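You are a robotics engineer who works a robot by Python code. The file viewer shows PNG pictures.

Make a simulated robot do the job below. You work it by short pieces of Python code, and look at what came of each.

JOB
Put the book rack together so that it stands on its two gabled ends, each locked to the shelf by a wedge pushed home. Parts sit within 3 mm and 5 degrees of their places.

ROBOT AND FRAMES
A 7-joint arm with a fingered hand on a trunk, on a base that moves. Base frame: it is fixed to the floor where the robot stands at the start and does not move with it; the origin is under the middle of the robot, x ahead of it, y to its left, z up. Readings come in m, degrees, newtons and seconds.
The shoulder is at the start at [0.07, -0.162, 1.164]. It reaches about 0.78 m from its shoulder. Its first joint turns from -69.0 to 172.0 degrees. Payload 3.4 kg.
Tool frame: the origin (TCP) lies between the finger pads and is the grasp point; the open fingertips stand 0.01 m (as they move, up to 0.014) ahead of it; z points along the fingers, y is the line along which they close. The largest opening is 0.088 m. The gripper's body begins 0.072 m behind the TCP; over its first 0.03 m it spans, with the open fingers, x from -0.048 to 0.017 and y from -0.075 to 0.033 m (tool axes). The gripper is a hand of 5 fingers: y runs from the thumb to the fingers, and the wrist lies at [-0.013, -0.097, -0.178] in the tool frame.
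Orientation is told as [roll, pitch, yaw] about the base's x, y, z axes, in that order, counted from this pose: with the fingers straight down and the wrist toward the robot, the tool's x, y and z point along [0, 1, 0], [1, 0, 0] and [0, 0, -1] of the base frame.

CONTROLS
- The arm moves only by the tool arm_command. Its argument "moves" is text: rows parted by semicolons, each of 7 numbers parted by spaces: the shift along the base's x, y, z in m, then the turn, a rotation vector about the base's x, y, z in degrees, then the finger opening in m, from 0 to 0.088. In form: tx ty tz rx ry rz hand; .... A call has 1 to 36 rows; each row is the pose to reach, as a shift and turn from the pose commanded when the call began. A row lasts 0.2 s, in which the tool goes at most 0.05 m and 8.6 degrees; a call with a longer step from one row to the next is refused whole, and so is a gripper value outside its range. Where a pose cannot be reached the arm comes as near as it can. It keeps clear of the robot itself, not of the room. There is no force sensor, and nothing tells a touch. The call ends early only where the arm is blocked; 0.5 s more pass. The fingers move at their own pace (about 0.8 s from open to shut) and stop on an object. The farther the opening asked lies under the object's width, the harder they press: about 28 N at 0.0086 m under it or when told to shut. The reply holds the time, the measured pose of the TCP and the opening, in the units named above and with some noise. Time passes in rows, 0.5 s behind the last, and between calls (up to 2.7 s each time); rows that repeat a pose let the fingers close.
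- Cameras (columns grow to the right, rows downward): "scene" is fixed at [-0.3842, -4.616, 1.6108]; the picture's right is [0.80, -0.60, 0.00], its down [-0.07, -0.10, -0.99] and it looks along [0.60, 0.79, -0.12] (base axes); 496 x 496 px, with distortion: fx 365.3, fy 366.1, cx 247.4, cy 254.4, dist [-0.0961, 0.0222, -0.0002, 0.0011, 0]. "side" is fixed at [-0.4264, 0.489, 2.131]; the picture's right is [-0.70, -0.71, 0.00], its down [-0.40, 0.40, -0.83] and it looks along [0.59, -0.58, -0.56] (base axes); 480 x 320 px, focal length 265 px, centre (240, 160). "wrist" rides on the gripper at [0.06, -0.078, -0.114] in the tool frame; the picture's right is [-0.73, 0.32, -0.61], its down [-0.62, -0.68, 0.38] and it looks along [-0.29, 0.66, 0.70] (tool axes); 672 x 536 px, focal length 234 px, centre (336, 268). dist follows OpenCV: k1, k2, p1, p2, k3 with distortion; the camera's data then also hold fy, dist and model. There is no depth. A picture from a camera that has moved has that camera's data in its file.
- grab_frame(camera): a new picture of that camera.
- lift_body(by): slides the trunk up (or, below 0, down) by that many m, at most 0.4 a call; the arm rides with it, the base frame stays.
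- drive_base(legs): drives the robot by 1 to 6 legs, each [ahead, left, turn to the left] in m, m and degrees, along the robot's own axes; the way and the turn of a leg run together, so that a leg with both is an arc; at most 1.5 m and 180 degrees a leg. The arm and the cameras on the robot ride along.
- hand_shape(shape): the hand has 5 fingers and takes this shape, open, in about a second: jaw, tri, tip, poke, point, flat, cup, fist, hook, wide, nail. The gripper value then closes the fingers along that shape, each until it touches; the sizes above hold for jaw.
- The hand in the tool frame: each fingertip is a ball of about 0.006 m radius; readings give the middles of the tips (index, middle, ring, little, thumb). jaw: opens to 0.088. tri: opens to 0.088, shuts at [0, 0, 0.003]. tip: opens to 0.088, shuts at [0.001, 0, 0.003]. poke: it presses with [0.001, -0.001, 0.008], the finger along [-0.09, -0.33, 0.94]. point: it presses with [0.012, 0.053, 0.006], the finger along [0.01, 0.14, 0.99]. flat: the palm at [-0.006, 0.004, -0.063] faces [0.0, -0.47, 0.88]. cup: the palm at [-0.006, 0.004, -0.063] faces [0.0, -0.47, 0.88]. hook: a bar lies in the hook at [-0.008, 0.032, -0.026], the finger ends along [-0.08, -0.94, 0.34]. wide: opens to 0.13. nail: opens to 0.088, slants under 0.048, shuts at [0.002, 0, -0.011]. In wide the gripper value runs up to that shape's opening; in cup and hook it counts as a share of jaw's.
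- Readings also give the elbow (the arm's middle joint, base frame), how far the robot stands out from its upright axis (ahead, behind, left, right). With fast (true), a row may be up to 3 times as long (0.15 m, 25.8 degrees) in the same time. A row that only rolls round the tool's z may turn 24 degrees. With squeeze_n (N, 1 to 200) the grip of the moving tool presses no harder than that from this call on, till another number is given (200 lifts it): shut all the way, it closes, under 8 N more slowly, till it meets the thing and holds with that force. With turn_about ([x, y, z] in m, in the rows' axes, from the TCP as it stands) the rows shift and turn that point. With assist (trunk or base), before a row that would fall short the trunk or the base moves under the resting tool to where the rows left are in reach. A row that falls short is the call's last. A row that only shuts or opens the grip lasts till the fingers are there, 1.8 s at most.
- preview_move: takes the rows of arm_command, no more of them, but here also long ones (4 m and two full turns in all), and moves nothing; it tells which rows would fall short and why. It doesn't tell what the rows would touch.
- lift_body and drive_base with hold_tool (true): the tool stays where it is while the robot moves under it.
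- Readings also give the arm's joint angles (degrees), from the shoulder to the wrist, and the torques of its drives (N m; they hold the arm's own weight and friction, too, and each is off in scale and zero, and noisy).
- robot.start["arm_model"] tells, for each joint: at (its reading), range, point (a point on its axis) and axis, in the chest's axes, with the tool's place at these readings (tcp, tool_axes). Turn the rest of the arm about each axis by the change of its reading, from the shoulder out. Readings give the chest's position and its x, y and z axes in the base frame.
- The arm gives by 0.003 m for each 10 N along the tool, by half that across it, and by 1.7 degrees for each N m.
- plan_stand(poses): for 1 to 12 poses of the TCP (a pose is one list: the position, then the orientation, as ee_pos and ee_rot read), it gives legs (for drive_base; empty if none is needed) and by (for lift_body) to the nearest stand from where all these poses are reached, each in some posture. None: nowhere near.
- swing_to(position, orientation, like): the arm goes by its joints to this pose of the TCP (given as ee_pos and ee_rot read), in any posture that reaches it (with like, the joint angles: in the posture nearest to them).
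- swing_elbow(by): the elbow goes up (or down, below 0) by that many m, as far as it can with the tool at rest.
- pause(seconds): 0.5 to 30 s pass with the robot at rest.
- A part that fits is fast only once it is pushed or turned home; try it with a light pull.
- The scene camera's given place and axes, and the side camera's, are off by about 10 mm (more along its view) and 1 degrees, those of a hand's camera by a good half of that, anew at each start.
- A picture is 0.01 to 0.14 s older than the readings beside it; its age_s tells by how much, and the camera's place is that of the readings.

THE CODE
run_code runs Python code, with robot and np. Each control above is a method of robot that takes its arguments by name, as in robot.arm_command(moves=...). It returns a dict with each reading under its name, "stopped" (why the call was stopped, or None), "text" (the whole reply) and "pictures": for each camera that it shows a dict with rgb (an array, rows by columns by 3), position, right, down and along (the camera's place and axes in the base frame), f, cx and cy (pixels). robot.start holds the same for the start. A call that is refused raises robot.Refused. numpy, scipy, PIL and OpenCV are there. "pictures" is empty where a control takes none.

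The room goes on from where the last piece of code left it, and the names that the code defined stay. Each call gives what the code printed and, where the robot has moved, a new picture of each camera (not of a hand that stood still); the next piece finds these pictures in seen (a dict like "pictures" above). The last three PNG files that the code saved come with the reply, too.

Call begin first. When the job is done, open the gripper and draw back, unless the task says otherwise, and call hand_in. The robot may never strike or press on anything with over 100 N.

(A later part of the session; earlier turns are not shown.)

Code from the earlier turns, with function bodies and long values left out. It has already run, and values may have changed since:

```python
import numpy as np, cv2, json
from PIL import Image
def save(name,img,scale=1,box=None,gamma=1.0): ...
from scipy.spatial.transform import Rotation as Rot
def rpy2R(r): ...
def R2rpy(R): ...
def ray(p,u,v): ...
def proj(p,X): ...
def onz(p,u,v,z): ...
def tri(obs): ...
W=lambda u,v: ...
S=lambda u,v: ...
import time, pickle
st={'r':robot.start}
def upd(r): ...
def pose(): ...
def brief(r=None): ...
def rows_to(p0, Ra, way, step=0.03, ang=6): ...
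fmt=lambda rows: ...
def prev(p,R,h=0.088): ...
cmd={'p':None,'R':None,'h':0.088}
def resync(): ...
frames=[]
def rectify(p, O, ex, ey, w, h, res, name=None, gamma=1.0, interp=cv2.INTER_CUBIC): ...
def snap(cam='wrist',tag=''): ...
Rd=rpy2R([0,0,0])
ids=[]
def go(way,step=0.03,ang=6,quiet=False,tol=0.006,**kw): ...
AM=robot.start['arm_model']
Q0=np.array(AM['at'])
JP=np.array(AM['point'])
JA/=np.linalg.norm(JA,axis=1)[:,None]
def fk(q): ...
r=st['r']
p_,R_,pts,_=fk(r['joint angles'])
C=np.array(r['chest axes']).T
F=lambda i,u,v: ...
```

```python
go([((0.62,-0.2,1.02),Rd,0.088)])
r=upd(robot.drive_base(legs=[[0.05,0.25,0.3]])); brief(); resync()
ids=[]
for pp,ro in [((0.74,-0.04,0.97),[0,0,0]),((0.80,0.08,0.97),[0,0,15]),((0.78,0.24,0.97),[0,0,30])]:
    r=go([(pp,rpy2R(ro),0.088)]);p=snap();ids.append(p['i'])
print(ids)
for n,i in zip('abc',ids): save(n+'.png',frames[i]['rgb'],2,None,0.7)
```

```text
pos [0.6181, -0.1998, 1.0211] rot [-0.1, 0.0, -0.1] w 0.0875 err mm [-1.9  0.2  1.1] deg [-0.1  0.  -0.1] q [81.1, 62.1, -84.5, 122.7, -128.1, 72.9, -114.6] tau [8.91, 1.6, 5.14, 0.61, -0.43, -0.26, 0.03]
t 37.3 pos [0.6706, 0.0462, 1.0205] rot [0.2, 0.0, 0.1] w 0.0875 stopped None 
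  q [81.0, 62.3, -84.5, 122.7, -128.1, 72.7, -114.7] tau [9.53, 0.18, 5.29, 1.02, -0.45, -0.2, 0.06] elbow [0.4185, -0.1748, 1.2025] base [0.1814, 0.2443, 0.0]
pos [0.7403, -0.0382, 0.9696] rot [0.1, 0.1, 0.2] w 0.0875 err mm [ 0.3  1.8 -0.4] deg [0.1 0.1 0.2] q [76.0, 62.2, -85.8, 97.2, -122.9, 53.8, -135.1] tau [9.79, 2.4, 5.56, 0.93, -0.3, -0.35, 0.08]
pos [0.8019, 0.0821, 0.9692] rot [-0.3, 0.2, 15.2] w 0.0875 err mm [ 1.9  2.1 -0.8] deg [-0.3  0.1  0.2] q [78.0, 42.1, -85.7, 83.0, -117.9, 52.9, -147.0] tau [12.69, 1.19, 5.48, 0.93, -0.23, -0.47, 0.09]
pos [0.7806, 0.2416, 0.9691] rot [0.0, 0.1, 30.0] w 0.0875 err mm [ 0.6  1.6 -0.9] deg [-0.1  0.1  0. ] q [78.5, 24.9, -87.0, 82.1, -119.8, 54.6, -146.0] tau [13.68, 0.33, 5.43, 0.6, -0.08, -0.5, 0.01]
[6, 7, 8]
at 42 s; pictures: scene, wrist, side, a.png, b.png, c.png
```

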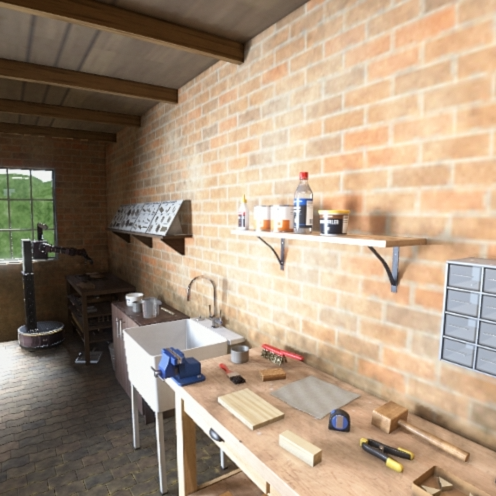

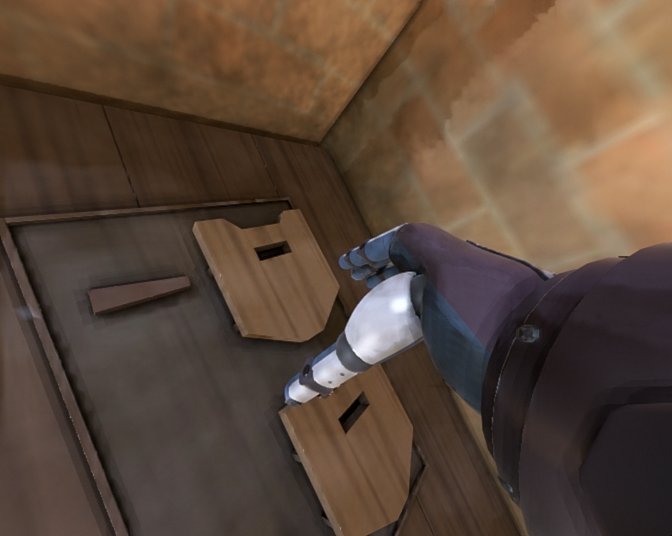

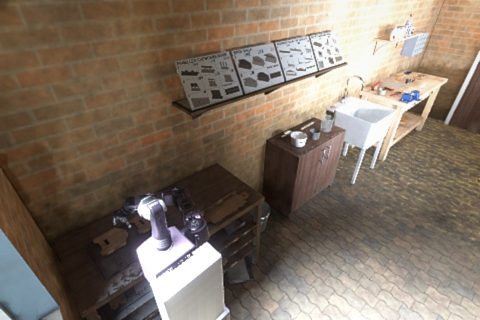

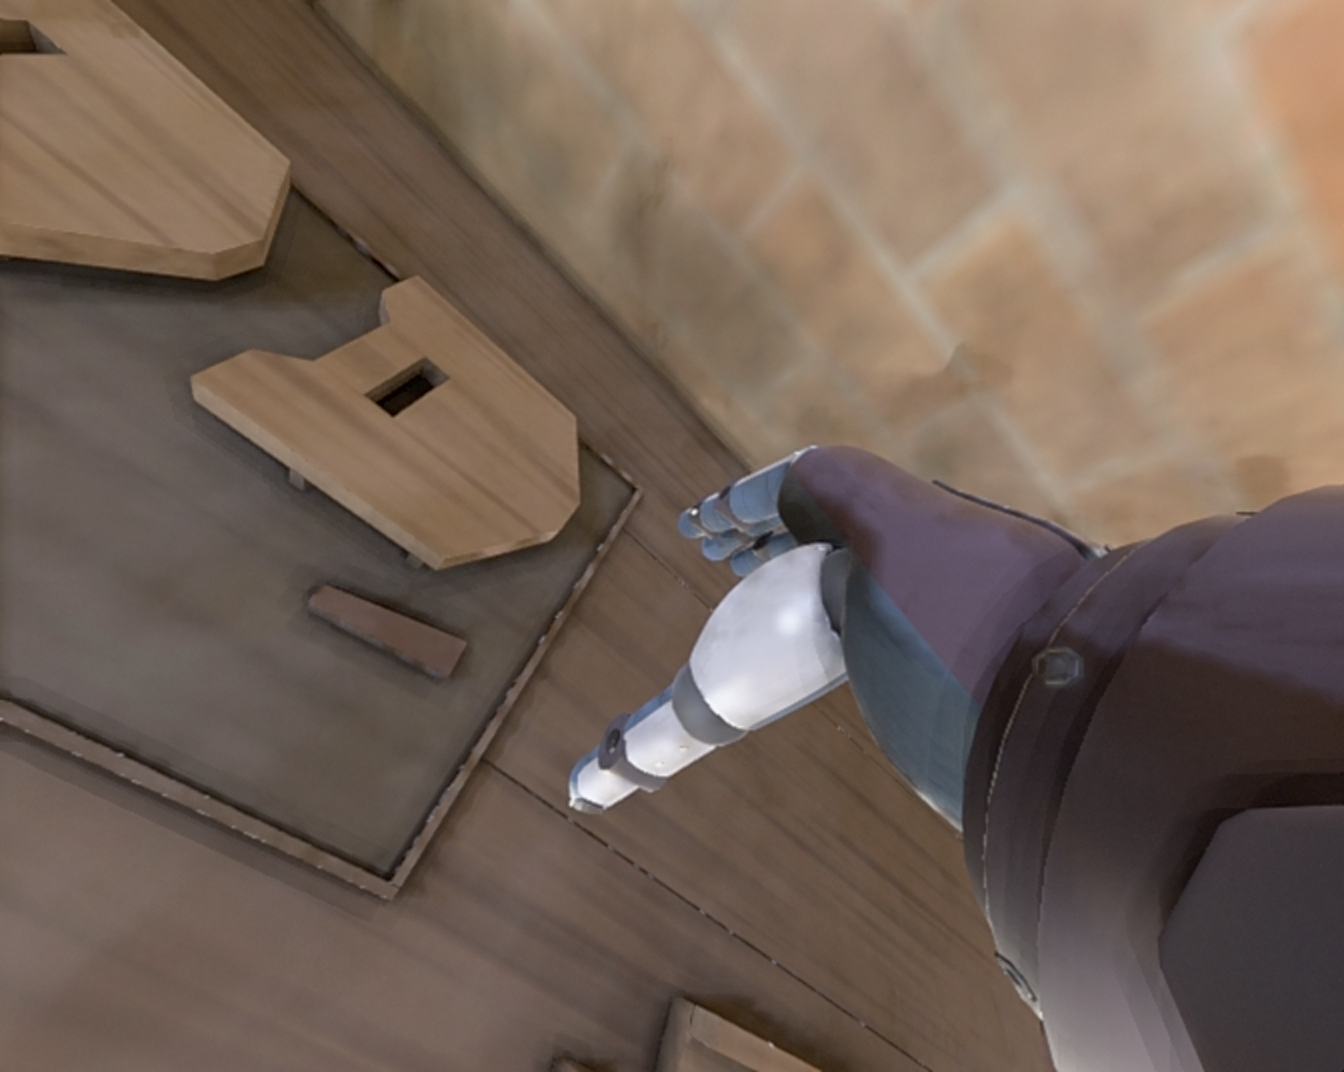

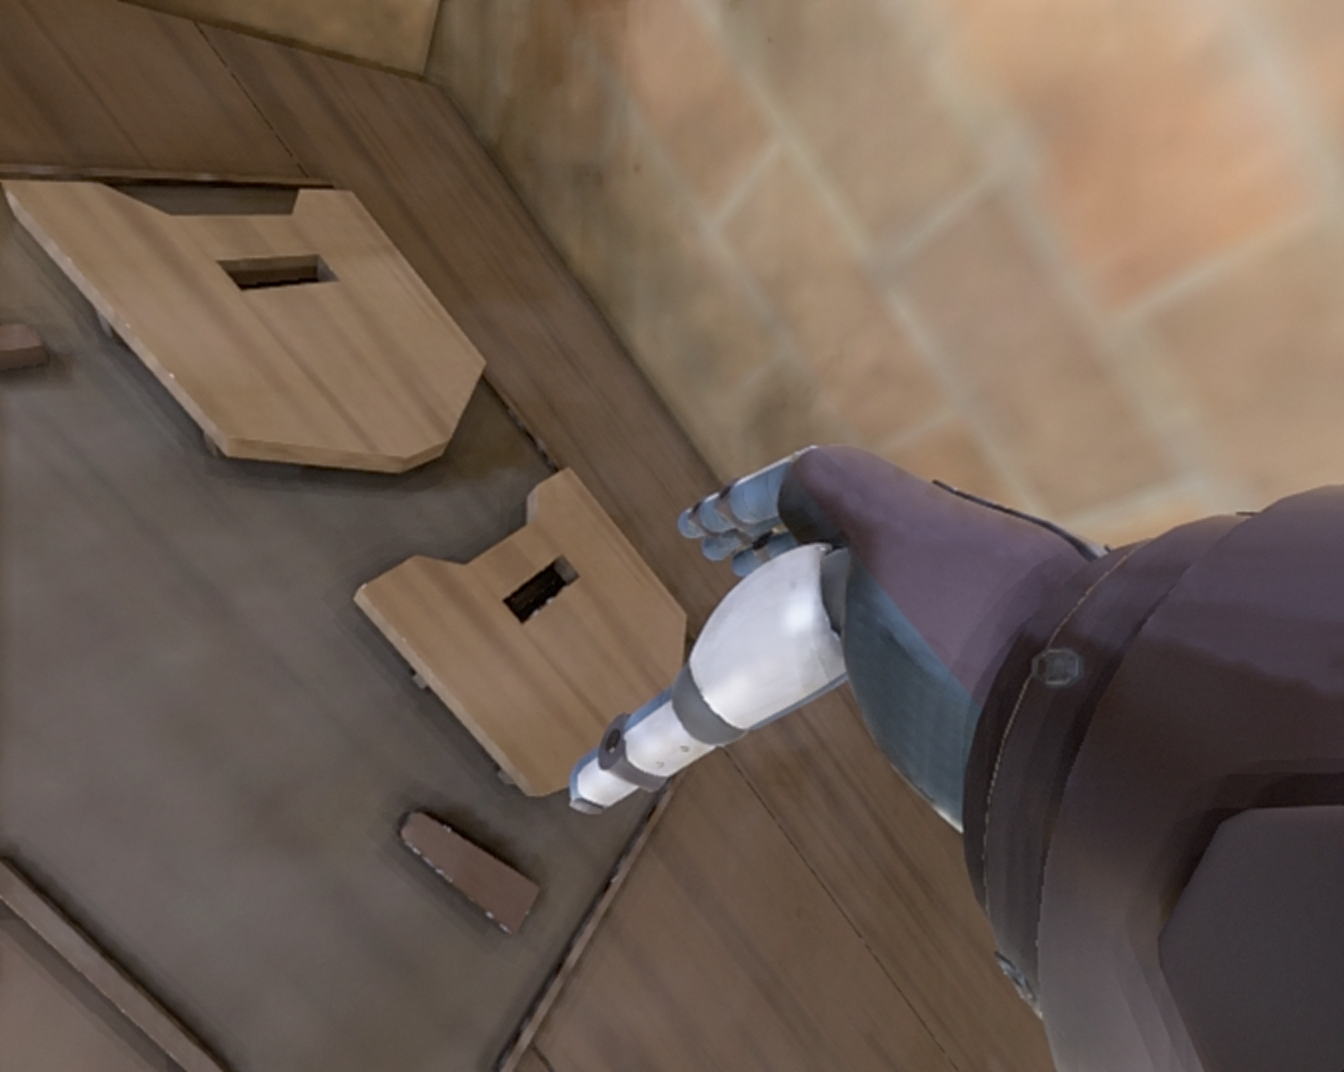

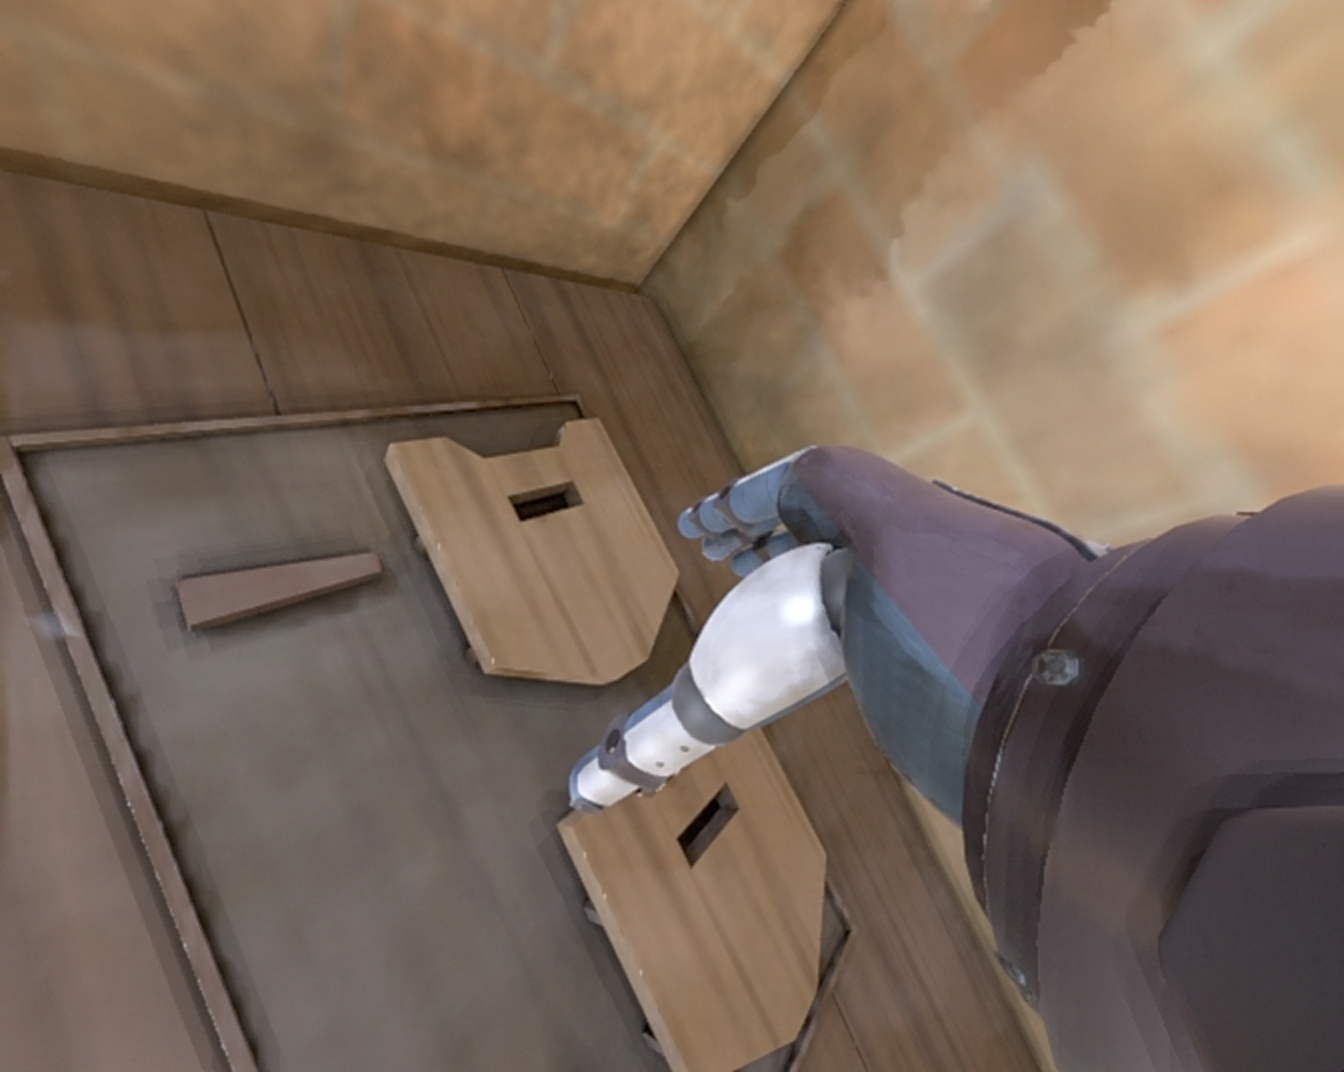

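```python
L=[('A foot near outer',[F(6,191,377),F(7,360,587),F(8,558,823)]),('A foot near in',[F(6,250,349),F(7,413,555)]),('A notch near',[F(6,313,360),F(7,466,564)]),('A notch far',[F(6,387,322),F(7,537,519)]),
('A foot far in',[F(6,383,290),F(7,538,485)]),('A foot far outer',[F(6,418,276),F(7,568,467)]),('A sh far',[F(6,577,417),F(7,686,612),F(8,826,855)]),('A sh near',[F(6,443,560),F(7,530,797)]),
('A m1',[F(6,366,394),F(7,502,600),F(8,677,840)]),('A m2',[F(6,426,357),F(7,562,555),F(8,726,783)]),('A m3',[F(6,449,378),F(7,579,576),F(8,739,808)]),('A m4',[F(6,393,417),F(7,522,624),F(8,691,866)]),
('B foot near outer',[F(7,2,181),F(8,389,445)]),('B foot far outer',[F(7,352,190),F(8,599,418)]),('B sh far',[F(6,290,160),F(7,485,361),F(8,678,574)]),('B sh near',[F(7,227,437),F(8,495,670)]),
('B top1',[F(6,216,253),F(7,403,456),F(8,603,683)]),('B top2',[F(6,264,238),F(7,445,441),F(8,643,661)]),
('B m1',[F(7,217,260),F(8,508,496)]),('B m2',[F(7,319,254),F(8,573,481)]),('B m3',[F(7,339,281),F(8,583,504)]),('B m4',[F(7,242,291),F(8,519,521)]),
('w1 big a',[F(6,467,641),F(7,540,887)]),('w1 big b',[F(6,446,673),F(7,515,933)]),('w1 small a',[F(6,325,585),F(7,414,811)]),
('corner',[F(7,424,76),F(8,638,288)]),('seam',[F(6,485,762),F(7,531,1045)])]
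for n,o in L:
    X,e=tri(o);print(n,X,np.round(np.ravel(e),1))
ids=[]
for pp,ro in [((0.74,0.16,0.86),[0,-30,20]),((0.74,0.0,0.86),[0,-30,10]),((0.86,0.16,0.97),[-15,10,35])]:
    r=go([(pp,rpy2R(ro),0.088)]);p=snap();ids.append(p['i'])
print(ids)
for n,i in zip('abc',ids): save(n+'.png',frames[i]['rgb'],2,None,0.7)
```

```text
A foot near outer [0.7827 0.1694 0.8187] [-1.   1.9 -2.9  0.7  3.8 -2.1]
A foot near in [0.8126 0.168  0.824 ] [-0.  0. -0.  0.]
A notch near [0.8301 0.1489 0.8257] [ 0.7 -0.2 -0.7  0.2]
A notch far [0.8841 0.1479 0.8268] [ 0.9 -0.3 -0.9  0.3]
A foot far in [0.9033 0.1663 0.8252] [ 0.6 -0.2 -0.6  0.2]
A foot far outer [0.9372 0.167  0.822 ] [ 0.2 -0.1 -0.2  0.1]
A sh far [0.9322 0.0292 0.8278] [-0.  -0.7 -0.2  1.5  0.1 -1. ]
A sh near [0.7796 0.0318 0.8221] [-1.4  0.6  1.5 -0.6]
A m1 [0.8314 0.1201 0.8278] [-0.3  0.  -0.3  0.7  0.5 -0.6]
A m2 [0.8819 0.1197 0.8269] [ 0.3 -0.2 -0.4  0.4  0.1 -0.1]
A m3 [0.8814 0.1022 0.8271] [ 0.6 -0.5 -0.5  0.5 -0.2 -0.1]
A m4 [0.8319 0.1028 0.8265] [ 0.3 -0.2 -0.5  0.4  0.1 -0.2]
B foot near outer [0.7835 0.3947 0.8243] [-1.1  0.6  0.8 -0.4]
B foot far outer [0.9358 0.393  0.8268] [-0.4  0.4  0.4 -0.3]
B sh far [0.9338 0.2562 0.8262] [-0.4 -0.4 -0.1  0.9  0.4 -0.5]
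B sh near [0.7818 0.2563 0.8263] [-1.3  0.9  1.  -0.8]
B top1 [0.8429 0.218  0.8223] [-3.6  1.4 -1.1  1.8  4.  -2.4]
B top2 [0.8705 0.2161 0.8256] [-1.9  0.7  0.3  0.6  1.4 -0.8]
B m1 [0.8341 0.3485 0.826 ] [-0.5  0.4  0.4 -0.2]
B m2 [0.8845 0.3477 0.8265] [-0.3  0.3  0.3 -0.2]
B m3 [0.8844 0.3302 0.8248] [-0.4  0.4  0.3 -0.2]
B m4 [0.8349 0.3318 0.823 ] [-0.5  0.4  0.4 -0.3]
w1 big a [ 0.7579 -0.0071  0.8061] [ 0.4 -0.2 -0.4  0.2]
w1 big b [ 0.7373 -0.008   0.8098] [ 0.7 -0.4 -0.9  0.5]
w1 small a [0.7434 0.0663 0.8004] [-0.8  0.3  0.8 -0.3]
corner [1.1526 0.5883 0.7743] [-0.7  1.   0.8 -0.6]
seam [ 0.7145 -0.0558  0.792 ] [ 0.9 -0.7 -1.2  0.8]
pos [0.7401, 0.1615, 0.8601] rot [0.2, -30.0, 20.1] w 0.0875 err mm [0.1 1.5 0.1] deg [0.2 0.1 0.2] q [12.5, 20.1, -23.5, 97.8, -164.3, 34.2, -171.4] tau [8.3, 1.59, 2.4, 5.08, 0.02, -0.61, 0.05]
pos [0.7401, 0.003, 0.8611] rot [0.0, -30.0, 10.1] w 0.0875 err mm [0.1 3.  1.1] deg [0.  0.  0.1] q [8.4, 36.8, -16.3, 94.6, -154.5, 25.7, -166.8] tau [7.53, 6.35, 3.42, 4.13, 0.08, -0.77, 0.03]
!! stopped None ['out of reach, approached as far as the arm can: row 8 (row 8: joint 7 at its end (1 is at the shoulder); short by 0.016 m and 3.0 degrees)'] {'out of reach, approached as far as the arm can': 'row 8 (row 8: joint 7 at its end (1 is at the shoulder); short by 0.016 m and 3.0 degrees)'}
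pos [0.8525, 0.1511, 0.9634] rot [-14.5, 7.2, 33.6] w 0.0875 err mm [-7.5 -8.9 -6.6] deg [ 2.  -2.  -1.5] q [89.6, 18.8, -110.0, 57.1, -98.1, 44.3, -172.3] tau [15.67, 0.52, 4.0, -0.73, -0.14, -0.29, 0.08]
[9, 10, 11]
at 50 s; pictures: scene, wrist, side, a.png, b.png, c.png
```

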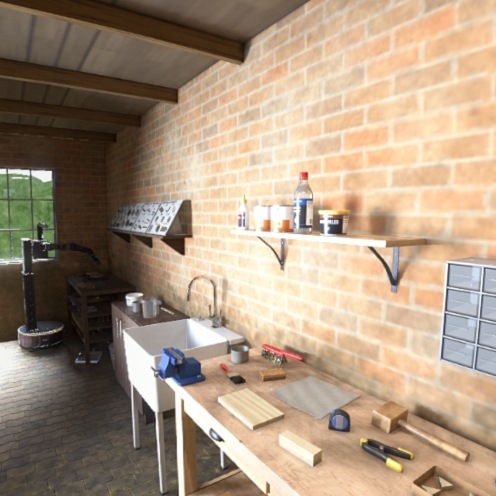

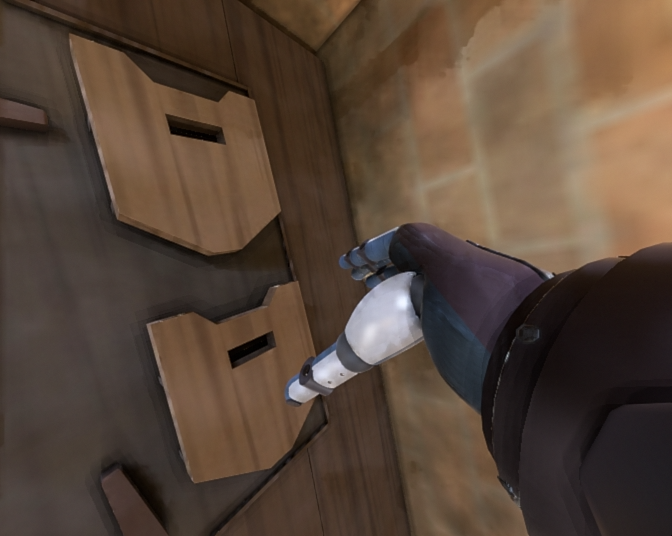

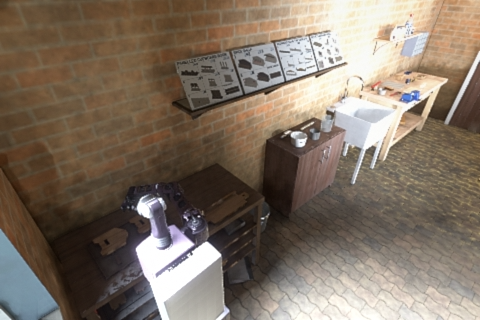

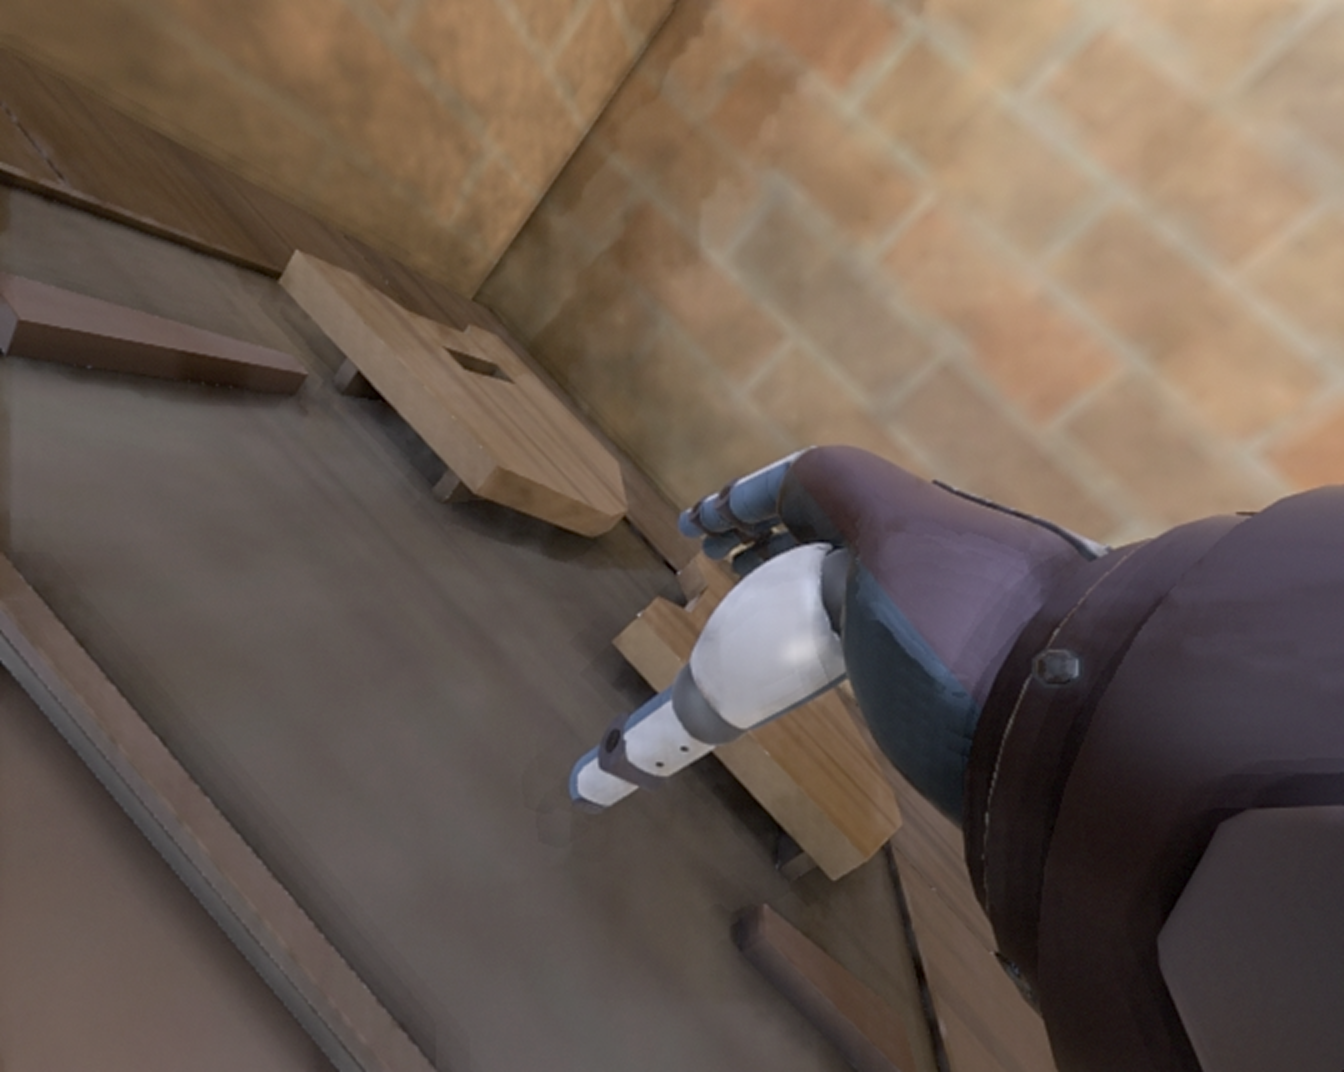

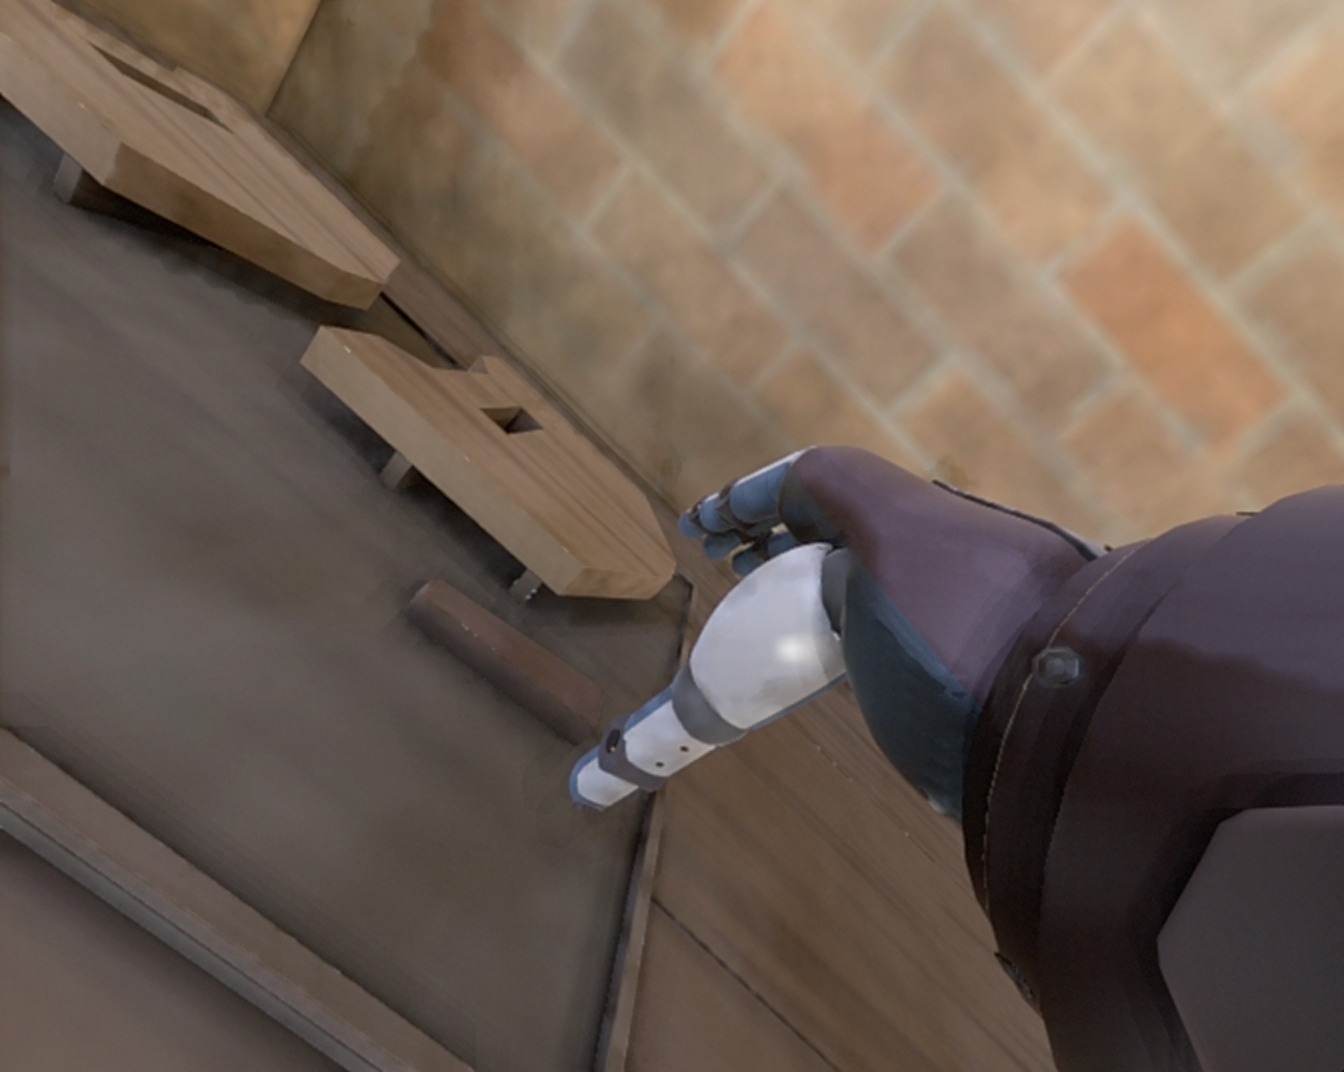

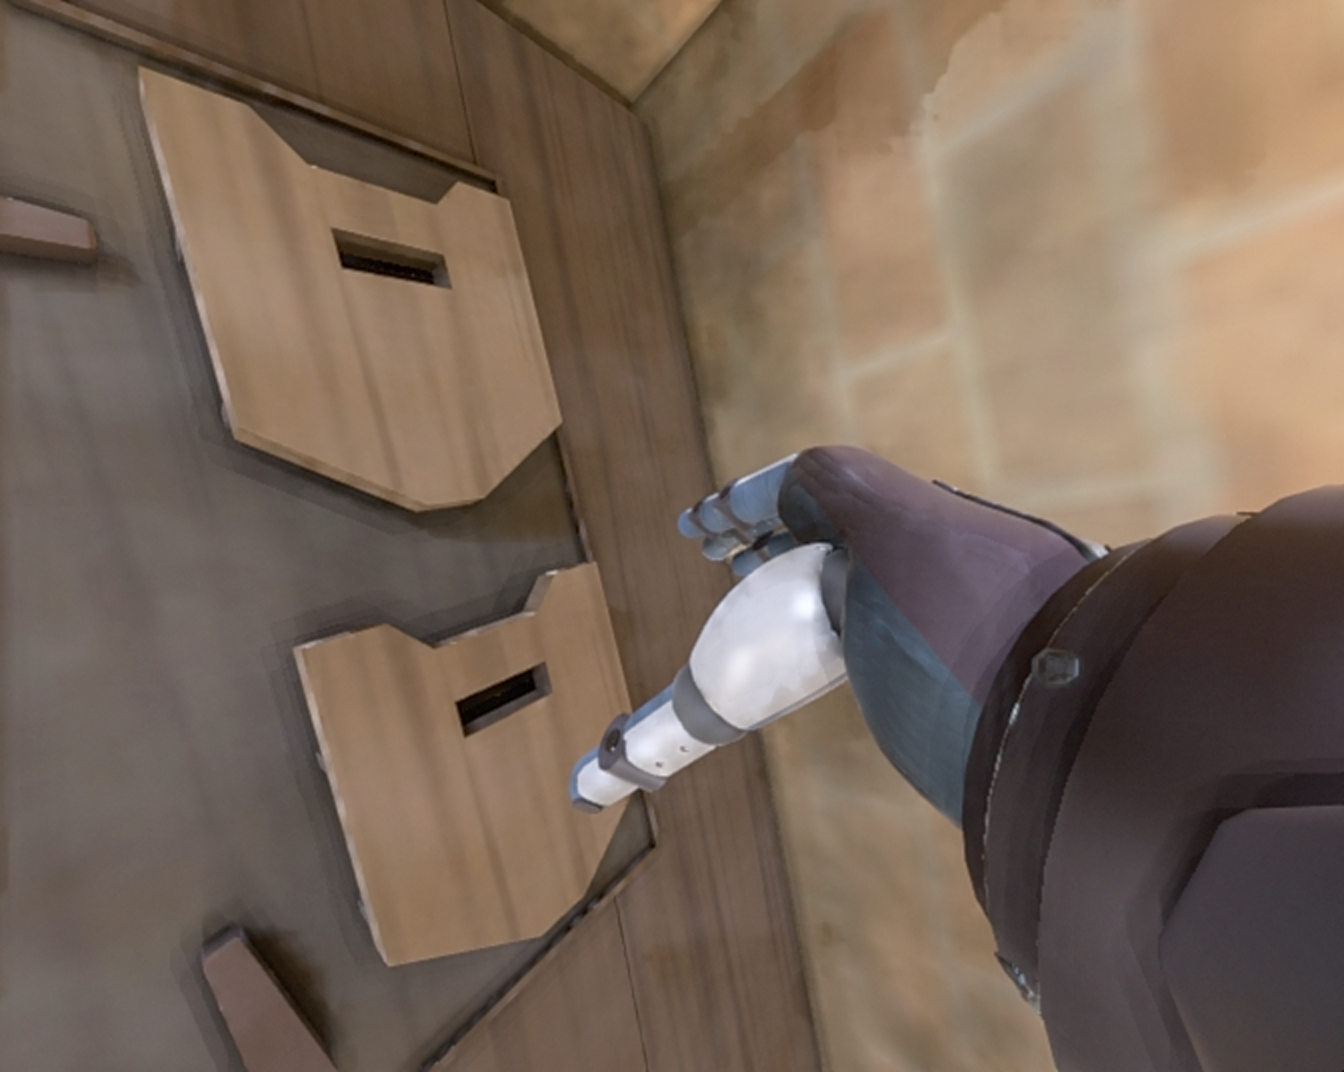

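```python
for k in range(4):
    r=robot.grab_frame(camera='wrist');p=r['pictures']['wrist']
    print(list(r.keys()),p['position'],p['right'],p['along'],p['age_s'])
for k in range(4):
    r=upd(robot.pause(seconds=0.5));print(r['ee_pos'],r['ee_rot'],r['joint angles'],r['joint torques'],r['robot x, y, heading'],r['chest position'])
for f in frames[3:]:
    R=rpy2R(f['rot']);C=np.array([f['right'],f['down'],f['along']]).T
    print(f['i'],R.T@(f['position']-f['ee']),Rot.from_matrix(R.T@C).as_rotvec(degrees=True))
import os;print(os.cpu_count())
```

```text
['stopped', 'text', 'taken', 'pictures'] [0.7498 0.1876 1.0672] [ 0.6502 -0.2285  0.7246] [ 0.7338 -0.0586 -0.6769] 0.031
['stopped', 'text', 'taken', 'pictures'] [0.7498 0.1876 1.0672] [ 0.6502 -0.2285  0.7246] [ 0.7338 -0.0586 -0.6769] 0.031
['stopped', 'text', 'taken', 'pictures'] [0.7498 0.1876 1.0672] [ 0.6502 -0.2285  0.7246] [ 0.7338 -0.0586 -0.6769] 0.031
['stopped', 'text', 'taken', 'pictures'] [0.7498 0.1876 1.0672] [ 0.6502 -0.2285  0.7246] [ 0.7338 -0.0586 -0.6769] 0.031
[0.8526, 0.1509, 0.9635] [-14.5, 7.2, 33.6] [89.6, 18.8, -110.0, 57.1, -98.1, 44.3, -172.3] [15.13, 0.16, 4.11, -0.92, -0.12, -0.37, 0.03] [0.1815, 0.2444, 0.0] [0.1821, 0.2459, 1.2331]
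[0.8525, 0.1509, 0.9634] [-14.5, 7.2, 33.6] [89.6, 18.8, -110.0, 57.1, -98.1, 44.3, -172.3] [15.36, 0.09, 4.07, -0.91, -0.09, -0.37, 0.05] [0.1815, 0.2444, 0.0] [0.1821, 0.2459, 1.2331]
[0.8525, 0.151, 0.9634] [-14.5, 7.2, 33.6] [89.6, 18.8, -110.0, 57.1, -98.1, 44.3, -172.3] [15.36, 0.21, 4.19, -1.01, -0.09, -0.37, 0.06] [0.1815, 0.2444, 0.0] [0.1821, 0.2459, 1.2331]
[0.8525, 0.151, 0.9634] [-14.5, 7.2, 33.6] [89.6, 18.8, -110.0, 57.1, -98.1, 44.3, -172.3] [15.08, 0.18, 4.12, -1.05, -0.12, -0.36, 0.03] [0.1814, 0.2444, 0.0] [0.1821, 0.2459, 1.2331]
3 [ 0.0596 -0.0771 -0.113 ] [-39.4676  45.4617 136.1191]
4 [ 0.0595 -0.0764 -0.1126] [-39.1212  45.6471 136.124 ]
5 [ 0.0583 -0.0772 -0.1142] [-39.2574  45.6462 136.1131]
6 [ 0.0607 -0.0781 -0.1128] [-39.3757  45.5851 136.13  ]
7 [ 0.0591 -0.0795 -0.1152] [-39.3132  45.8748 136.0343]
8 [ 0.0605 -0.0768 -0.114 ] [-39.2265  45.5649 136.0726]
9 [ 0.0589 -0.0783 -0.1145] [-39.1951  45.7398 136.1377]
10 [ 0.0585 -0.0773 -0.1139] [-39.2152  45.7032 136.1929]
11 [ 0.0607 -0.0778 -0.1136] [-39.4555  45.8203 136.0378]
2
at 52 s; pictures: scene, wrist, side
```

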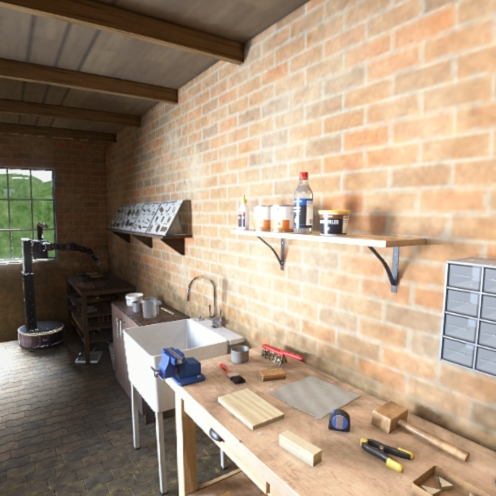

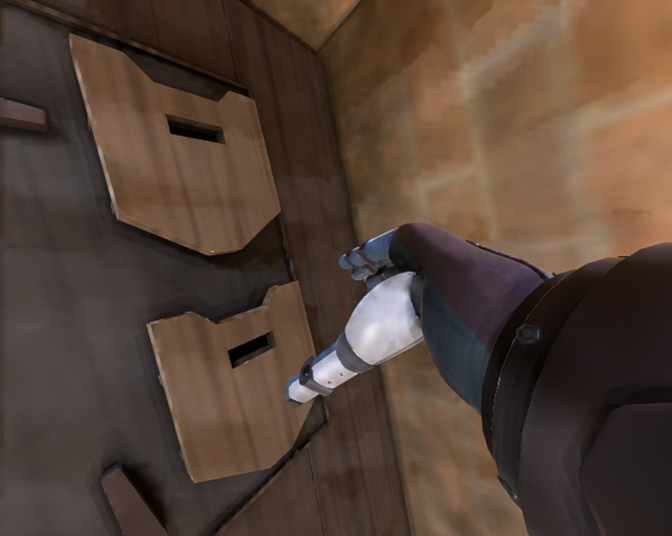

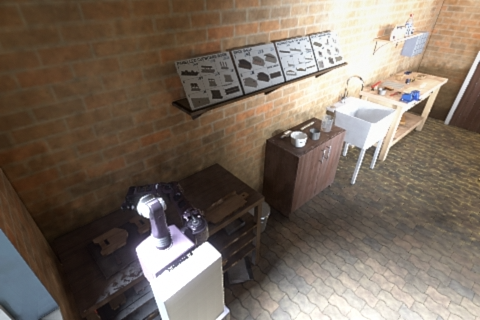

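```python
src=r'''
import numpy as np, cv2
from scipy.spatial.transform import Rotation as Rot
from scipy.spatial import ConvexHull
from scipy.optimize import least_squares
from scipy.ndimage import map_coordinates, gaussian_filter1d
def prism(poly,z0,z1): return np.array([[x,y,z] for z in (z0,z1) for x,y in poly],float)
def prism_edges(poly,z0,z1):
    E=[];n=len(poly)
    for i in range(n):
        a,b=poly[i],poly[(i+1)%n]
        E+=[[[*a,z0],[*b,z0]],[[*a,z1],[*b,z1]],[[*a,z0],[*a,z1]]]
    return E
def rect(x0,x1,y0,y1): return [(x0,y0),(x1,y0),(x1,y1),(x0,y1)]
# gable frame: x across, y up from the feet, z through the thickness (centred)
def gable(d):
    W,a,b,n,hs,c,H,mw,mv,mh,T=[d[k] for k in 'W a b n hs c H mw mv mh T'.split()]
    out=[(-W/2,0),(-a,0),(-b,n),(b,n),(a,0),(W/2,0),(W/2,hs),(c,H),(-c,H),(-W/2,hs)]
    m0,m1=mv-mh/2,mv+mh/2
    E=prism_edges(out,-T/2,T/2)+prism_edges(rect(-mw/2,mw/2,m0,m1),-T/2,T/2)
    cv=[[(-W/2,0),(-a,0),(-b,n),(-W/2,n)],[(W/2,0),(a,0),(b,n),(W/2,n)],rect(-W/2,W/2,n,m0),rect(-W/2,-mw/2,m0,m1),rect(mw/2,W/2,m0,m1),[(-W/2,m1),(W/2,m1),(W/2,hs),(c,H),(-c,H),(-W/2,hs)]]
    return np.array(E,float),[prism(p,-T/2,T/2) for p in cv]
def hulls(cvs): return [np.unique(np.round(ConvexHull(c).equations,7),axis=0) for c in cvs]
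def occluded(o,X,H,eps=0.00015):
    occ=np.zeros(len(X),bool);D=X-o
    for eq in H:
        n,c=eq[:,:3],eq[:,3]+eps
        num=-(n@o+c);den=D@n.T
        with np.errstate(all='ignore'): t=num/den
        t0=np.where(den<-1e-12,t,-1e9).max(1);t1=np.where(den>1e-12,t,1e9).min(1)
        par=((abs(den)<=1e-12)&(num<0)).any(1)
        occ|=(t0<t1)&(t0<1)&(t1>0)&~par
    return occ
def pj(cam,X):
    o,C,f=cam;d=(X-o)@C
    return np.stack([336+f*d[...,0]/d[...,2],268+f*d[...,1]/d[...,2]],-1),d[...,2]
def samples(E,cam,H,mask,sp=4.0,margin=3):
    out=[]
    for k,(a,b) in enumerate(E):
        uv,z=pj(cam,np.array([a,b]))
        if (z<0.02).all(): continue
        L=np.linalg.norm(uv[0]-uv[1]) if (z>0.02).all() else 400
        n=int(min(L,600)/sp)
        if L<2*margin+1: continue
        out+=[(k,t) for t in (np.linspace(margin/L,1-margin/L,n) if n>1 else [0.5])]
    if not out: return np.zeros(0,int),np.zeros(0)
    k=np.array([o[0] for o in out]);t=np.array([o[1] for o in out])
    X=E[k,0]+(E[k,1]-E[k,0])*t[:,None]
    uv,z=pj(cam,X)
    ok=(z>0.02)&(uv[:,0]>4)&(uv[:,0]<667)&(uv[:,1]>4)&(uv[:,1]<531)
    if mask is not None: ok[ok]&=~mask[uv[ok,1].astype(int),uv[ok,0].astype(int)]
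    ok[ok]&=~occluded(cam[0],X[ok],H)
    return k[ok],t[ok]
def search(img,cam,E,k,t,rng=3.0,thr=1.5):
    X=E[k,0]+(E[k,1]-E[k,0])*t[:,None];d=E[k,1]-E[k,0];d/=np.linalg.norm(d,axis=1)[:,None]
    uv,_=pj(cam,X);tg=pj(cam,X+d*1e-4)[0]-uv;tg/=np.linalg.norm(tg,axis=1)[:,None];nr=np.stack([-tg[:,1],tg[:,0]],1)
    s=np.arange(-rng-1.5,rng+1.51,0.25);w=np.arange(-2,2.1,1.0)
    Pp=uv[:,None,None,:]+nr[:,None,None,:]*s[None,:,None,None]+tg[:,None,None,:]*w[None,None,:,None]-PIXOFF
    pr=np.stack([map_coordinates(img[...,c],[Pp[...,1],Pp[...,0]],order=1,mode='nearest').mean(2) for c in range(3)],-1)
    g=np.linalg.norm(gaussian_filter1d(pr,2.0,axis=1,order=1),axis=2)*4
    pk=(g>=np.roll(g,1,1))&(g>np.roll(g,-1,1))&(abs(s)<=rng)[None]
    sc=np.where(pk,np.sqrt(g)*np.exp(-0.5*(s/(0.7*rng))**2)[None],0)
    j=sc.argmax(1);i=np.arange(len(j));j=np.clip(j,1,len(s)-2)
    a,b,c=g[i,j-1],g[i,j],g[i,j+1]
    off=s[j]+0.25*np.clip(0.5*(a-c)/np.minimum(a-2*b+c,-1e-9),-1,1)
    ok=(sc.max(1)>0)&(b>thr)
    return ok,uv+nr*off[:,None],nr,b
PIXOFF=0.5
'''
open('fitlib.py','w').write(src);exec(src)
def handmask(w=0.088):
    m=np.zeros((536,672),np.uint8)
    cv2.fillPoly(m,[np.array([(336,256),(400,220),(425,220),(470,237),(555,270),(620,250),(672,238),(672,536),(520,536),(495,490),(478,440),(478,415),(440,380),(420,345),(375,370),(335,392),(295,410),(282,402),(283,385),(335,337),(345,320),(362,292),(348,280)])],1)
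    return cv2.dilate(m,np.ones((5,5)))>0
MASK_OPEN=handmask()
def rawcam(f):
    C=np.array([f['right'],f['down'],f['along']]).T
    return np.array(f['position']),Rot.from_matrix(C).as_matrix()
CAL=np.zeros(7)
def camof(f,cal=None,dx=None):
    cal=CAL if cal is None else cal
    o,C=rawcam(f)
    o=o+C@cal[:3];C=C@Rot.from_rotvec(cal[3:6]).as_matrix()
    if dx is not None: o=o+dx[:3];C=Rot.from_rotvec(dx[3:]).as_matrix()@C
    return o,C,f['f']*(1+cal[6])
def xf(T,X): return X@T[1].T+T[0]
def dpose(T,v): return (T[0]+v[:3],Rot.from_rotvec(v[3:6]).as_matrix()@T[1])
def fit(fids,build,x0,prior,rngs=(5,3,2,1.5),calfree=False,fsig=(0.0003,0.0008),masks=None,verbose=True,thr=1.5):
    """build(x,fid)->(edges,convexes) in world; prior = sigma per x"""
    global CAL
    n=len(x0);x=np.array(x0,float);cal=CAL.copy();cal0=CAL.copy();dx=np.zeros((len(fids),6));prior=np.array(prior,float)
    fs=np.r_[[fsig[0]]*3,[fsig[1]]*3] if fsig else None
    def unpack(v):
        c=v[n:n+7] if calfree else cal0;o=n+7*calfree
        return v[:n],c,(v[o:].reshape(-1,6) if fsig else np.zeros((len(fids),6)))
    for rng in rngs:
        M=[]
        for j,i in enumerate(fids):
            f=frames[i];cam=camof(f,cal,dx[j]);E,cvs=build(x,i)
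            mk=(masks or {}).get(i,f.get('mask',MASK_OPEN))
            k,t=samples(E,cam,hulls(cvs),mk)
            if len(k)==0: M.append((k,t,np.zeros((0,2)),np.zeros((0,2)),np.zeros(0)));continue
            ok,uv,nr,g=search(f['rgb'].astype(np.float32),cam,E,k,t,rng,thr)
            M.append((k[ok],t[ok],uv[ok],nr[ok],np.clip(g[ok]/8,0.25,1)**0.5))
        def res(v,raw=False):
            xx,c,d=unpack(v);R=[]
            for j,i in enumerate(fids):
                k,t,uv,nr,w=M[j];E,_=build(xx,i)
                X=E[k,0]+(E[k,1]-E[k,0])*t[:,None]
                e=((pj(camof(frames[i],c,d[j]),X)[0]-uv)*nr).sum(1)
                s=max(0.35,rng/5)
                R.append(e if raw else w*np.sign(e)*np.sqrt(np.log1p((e/s)**2))*s/0.7)
            if raw: return R
            R.append((xx-x0)/prior)
            if calfree: R.append(c/np.array([.005]*3+[.012]*3+[.002]))
            if fsig: R.append((d/fs).ravel())
            return np.concatenate(R)
        v=np.r_[x,cal if calfree else [],dx.ravel() if fsig else []]
        s=least_squares(res,v,x_scale=1e-3,max_nfev=15,diff_step=None)
        x,cal,dx=unpack(s.x)
    R=res(s.x,True)
    sd=np.sqrt(np.diag(np.linalg.pinv(s.jac.T@s.jac)))
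    if verbose: print('fit n',[len(r) for r in R],'mad px',[round(float(np.median(abs(r))),2) if len(r) else None for r in R])
    return dict(x=x,cal=cal,dx=dx,sd=sd[:n],sdcal=sd[n:n+7],fids=list(fids),build=build,M=M,R=R)
def draw(f,cam,E,cvs,name=None,scale=3,box=None,gamma=0.7,col=(0,255,0),mask=None,pts=None,extra=()):
    if box is None:
        uv,z=pj(cam,E.reshape(-1,3));uv=uv[z>0.02]
        box=(int(max(0,uv[:,0].min()-15)),int(max(0,uv[:,1].min()-15)),int(min(672,uv[:,0].max()+15)),int(min(536,uv[:,1].max()+15)))
        scale=min(6,1200/max(box[2]-box[0],box[3]-box[1]))
    a=f['rgb'][box[1]:box[3],box[0]:box[2]];a=(255*(a/255.)**gamma).astype(np.uint8)
    a=cv2.resize(a,None,fx=scale,fy=scale,interpolation=cv2.INTER_CUBIC)
    k,t=samples(E,cam,hulls(cvs),mask,sp=2.0,margin=0.1)
    uv=pj(cam,E[k,0]+(E[k,1]-E[k,0])*t[:,None])[0]
    for u in (uv-box[:2])*scale-0.5: cv2.circle(a,(int(u[0]*16),int(u[1]*16)),12,col,-1,cv2.LINE_AA,4)
    for X in extra:
        u=(pj(cam,np.array(X))[0]-box[:2])*scale;cv2.drawMarker(a,(int(u[0]),int(u[1])),(255,0,0),cv2.MARKER_CROSS,12,1)
    if name: Image.fromarray(a).save(name)
    return a
def show(Fr,j,name,**kw):
    i=Fr['fids'][j];E,cvs=Fr['build'](Fr['x'],i)
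    return draw(frames[i],camof(frames[i],Fr['cal'],Fr['dx'][j]),E,cvs,name,**kw)
def place(model,T): return xf(T,model[0]),[xf(T,c) for c in model[1]]
def join(*ms): return np.concatenate([m[0] for m in ms]),sum([list(m[1]) for m in ms],[])
GK='W a b n hs c H mw mv mh T'.split()
G0=dict(W=.152,a=.045,b=.027,n=.019,hs=.137,c=.014,H=.177,mw=.050,mv=.056,mh=.017,T=.016)
Rg=np.array([[-1,0,0],[0,-1,0],[0,0,1.]]).T
def b_g(x,i):
    m=gable(dict(zip(GK,x[:11])))
    TA=dpose((np.array([.858,.1675,.818]),Rg),np.r_[x[11:14],0,0,x[14]]);TB=dpose((np.array([.859,.394,.818]),Rg),np.r_[x[15:17],x[13],0,0,x[17]])
    return join(place(m,TA),place(m,TB))
x0=np.r_[[G0[k] for k in GK],np.zeros(7)]
t0=time.time()
FG=fit([6,7,8,9,10,11],b_g,x0,[.003]*11+[.01]*3+[.03]+[.01]*2+[.03],rngs=(6,4,3,2,1.5),calfree=True)
print(time.time()-t0);print(dict(zip(GK,np.round(FG['x'][:11]*1000,2))),FG['x'][11:],FG['sd']*1000);print('cal',FG['cal'],FG['sdcal']);print(FG['dx']*1000)
show(FG,5,'a.png');show(FG,4,'b.png');show(FG,1,'c.png')
```

```text
fit n [364, 447, 338, 225, 305, 556] mad px [0.1, 0.09, 0.08, 0.67, 0.65, 0.09]
17.35959219932556
{'W': np.float64(152.61), 'a': np.float64(44.98), 'b': np.float64(28.53), 'n': np.float64(18.23), 'hs': np.float64(137.17), 'c': np.float64(14.27), 'H': np.float64(177.89), 'mw': np.float64(51.2), 'mv': np.float64(55.05), 'mh': np.float64(18.59), 'T': np.float64(18.26)} [ 0.0012  0.0029  0.0033  0.0025 -0.0004  0.0039  0.0027] [0.291  0.3045 0.3079 0.1244 0.2582 0.2166 0.3144 0.2372 0.1356 0.1356 0.119  0.6767 0.9119 0.6528 1.8181 0.8222 0.8769 1.7766]
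cal [ 0.0033 -0.0038 -0.0015  0.007  -0.0077 -0.0052  0.0011] [0.0008 0.0007 0.0008 0.0012 0.0013 0.0011 0.0015]
[[ 0.0364 -0.1821  0.5977  0.5177 -1.0357  0.1135]
 [-0.2062  0.4054 -0.4416  0.1274  0.9054 -0.4469]
 [-0.107  -0.0778 -0.0488 -0.1455  0.0757  0.279 ]
 [-0.1044 -0.1591  0.1184 -0.0696 -0.1425 -0.3876]
 [-0.0313  0.1538 -0.0211 -0.2384  0.2127  0.5208]
 [ 0.4118 -0.1461 -0.2074 -0.4158 -0.4212 -0.0794]]
at 52 s; pictures: a.png, b.png, c.png
```

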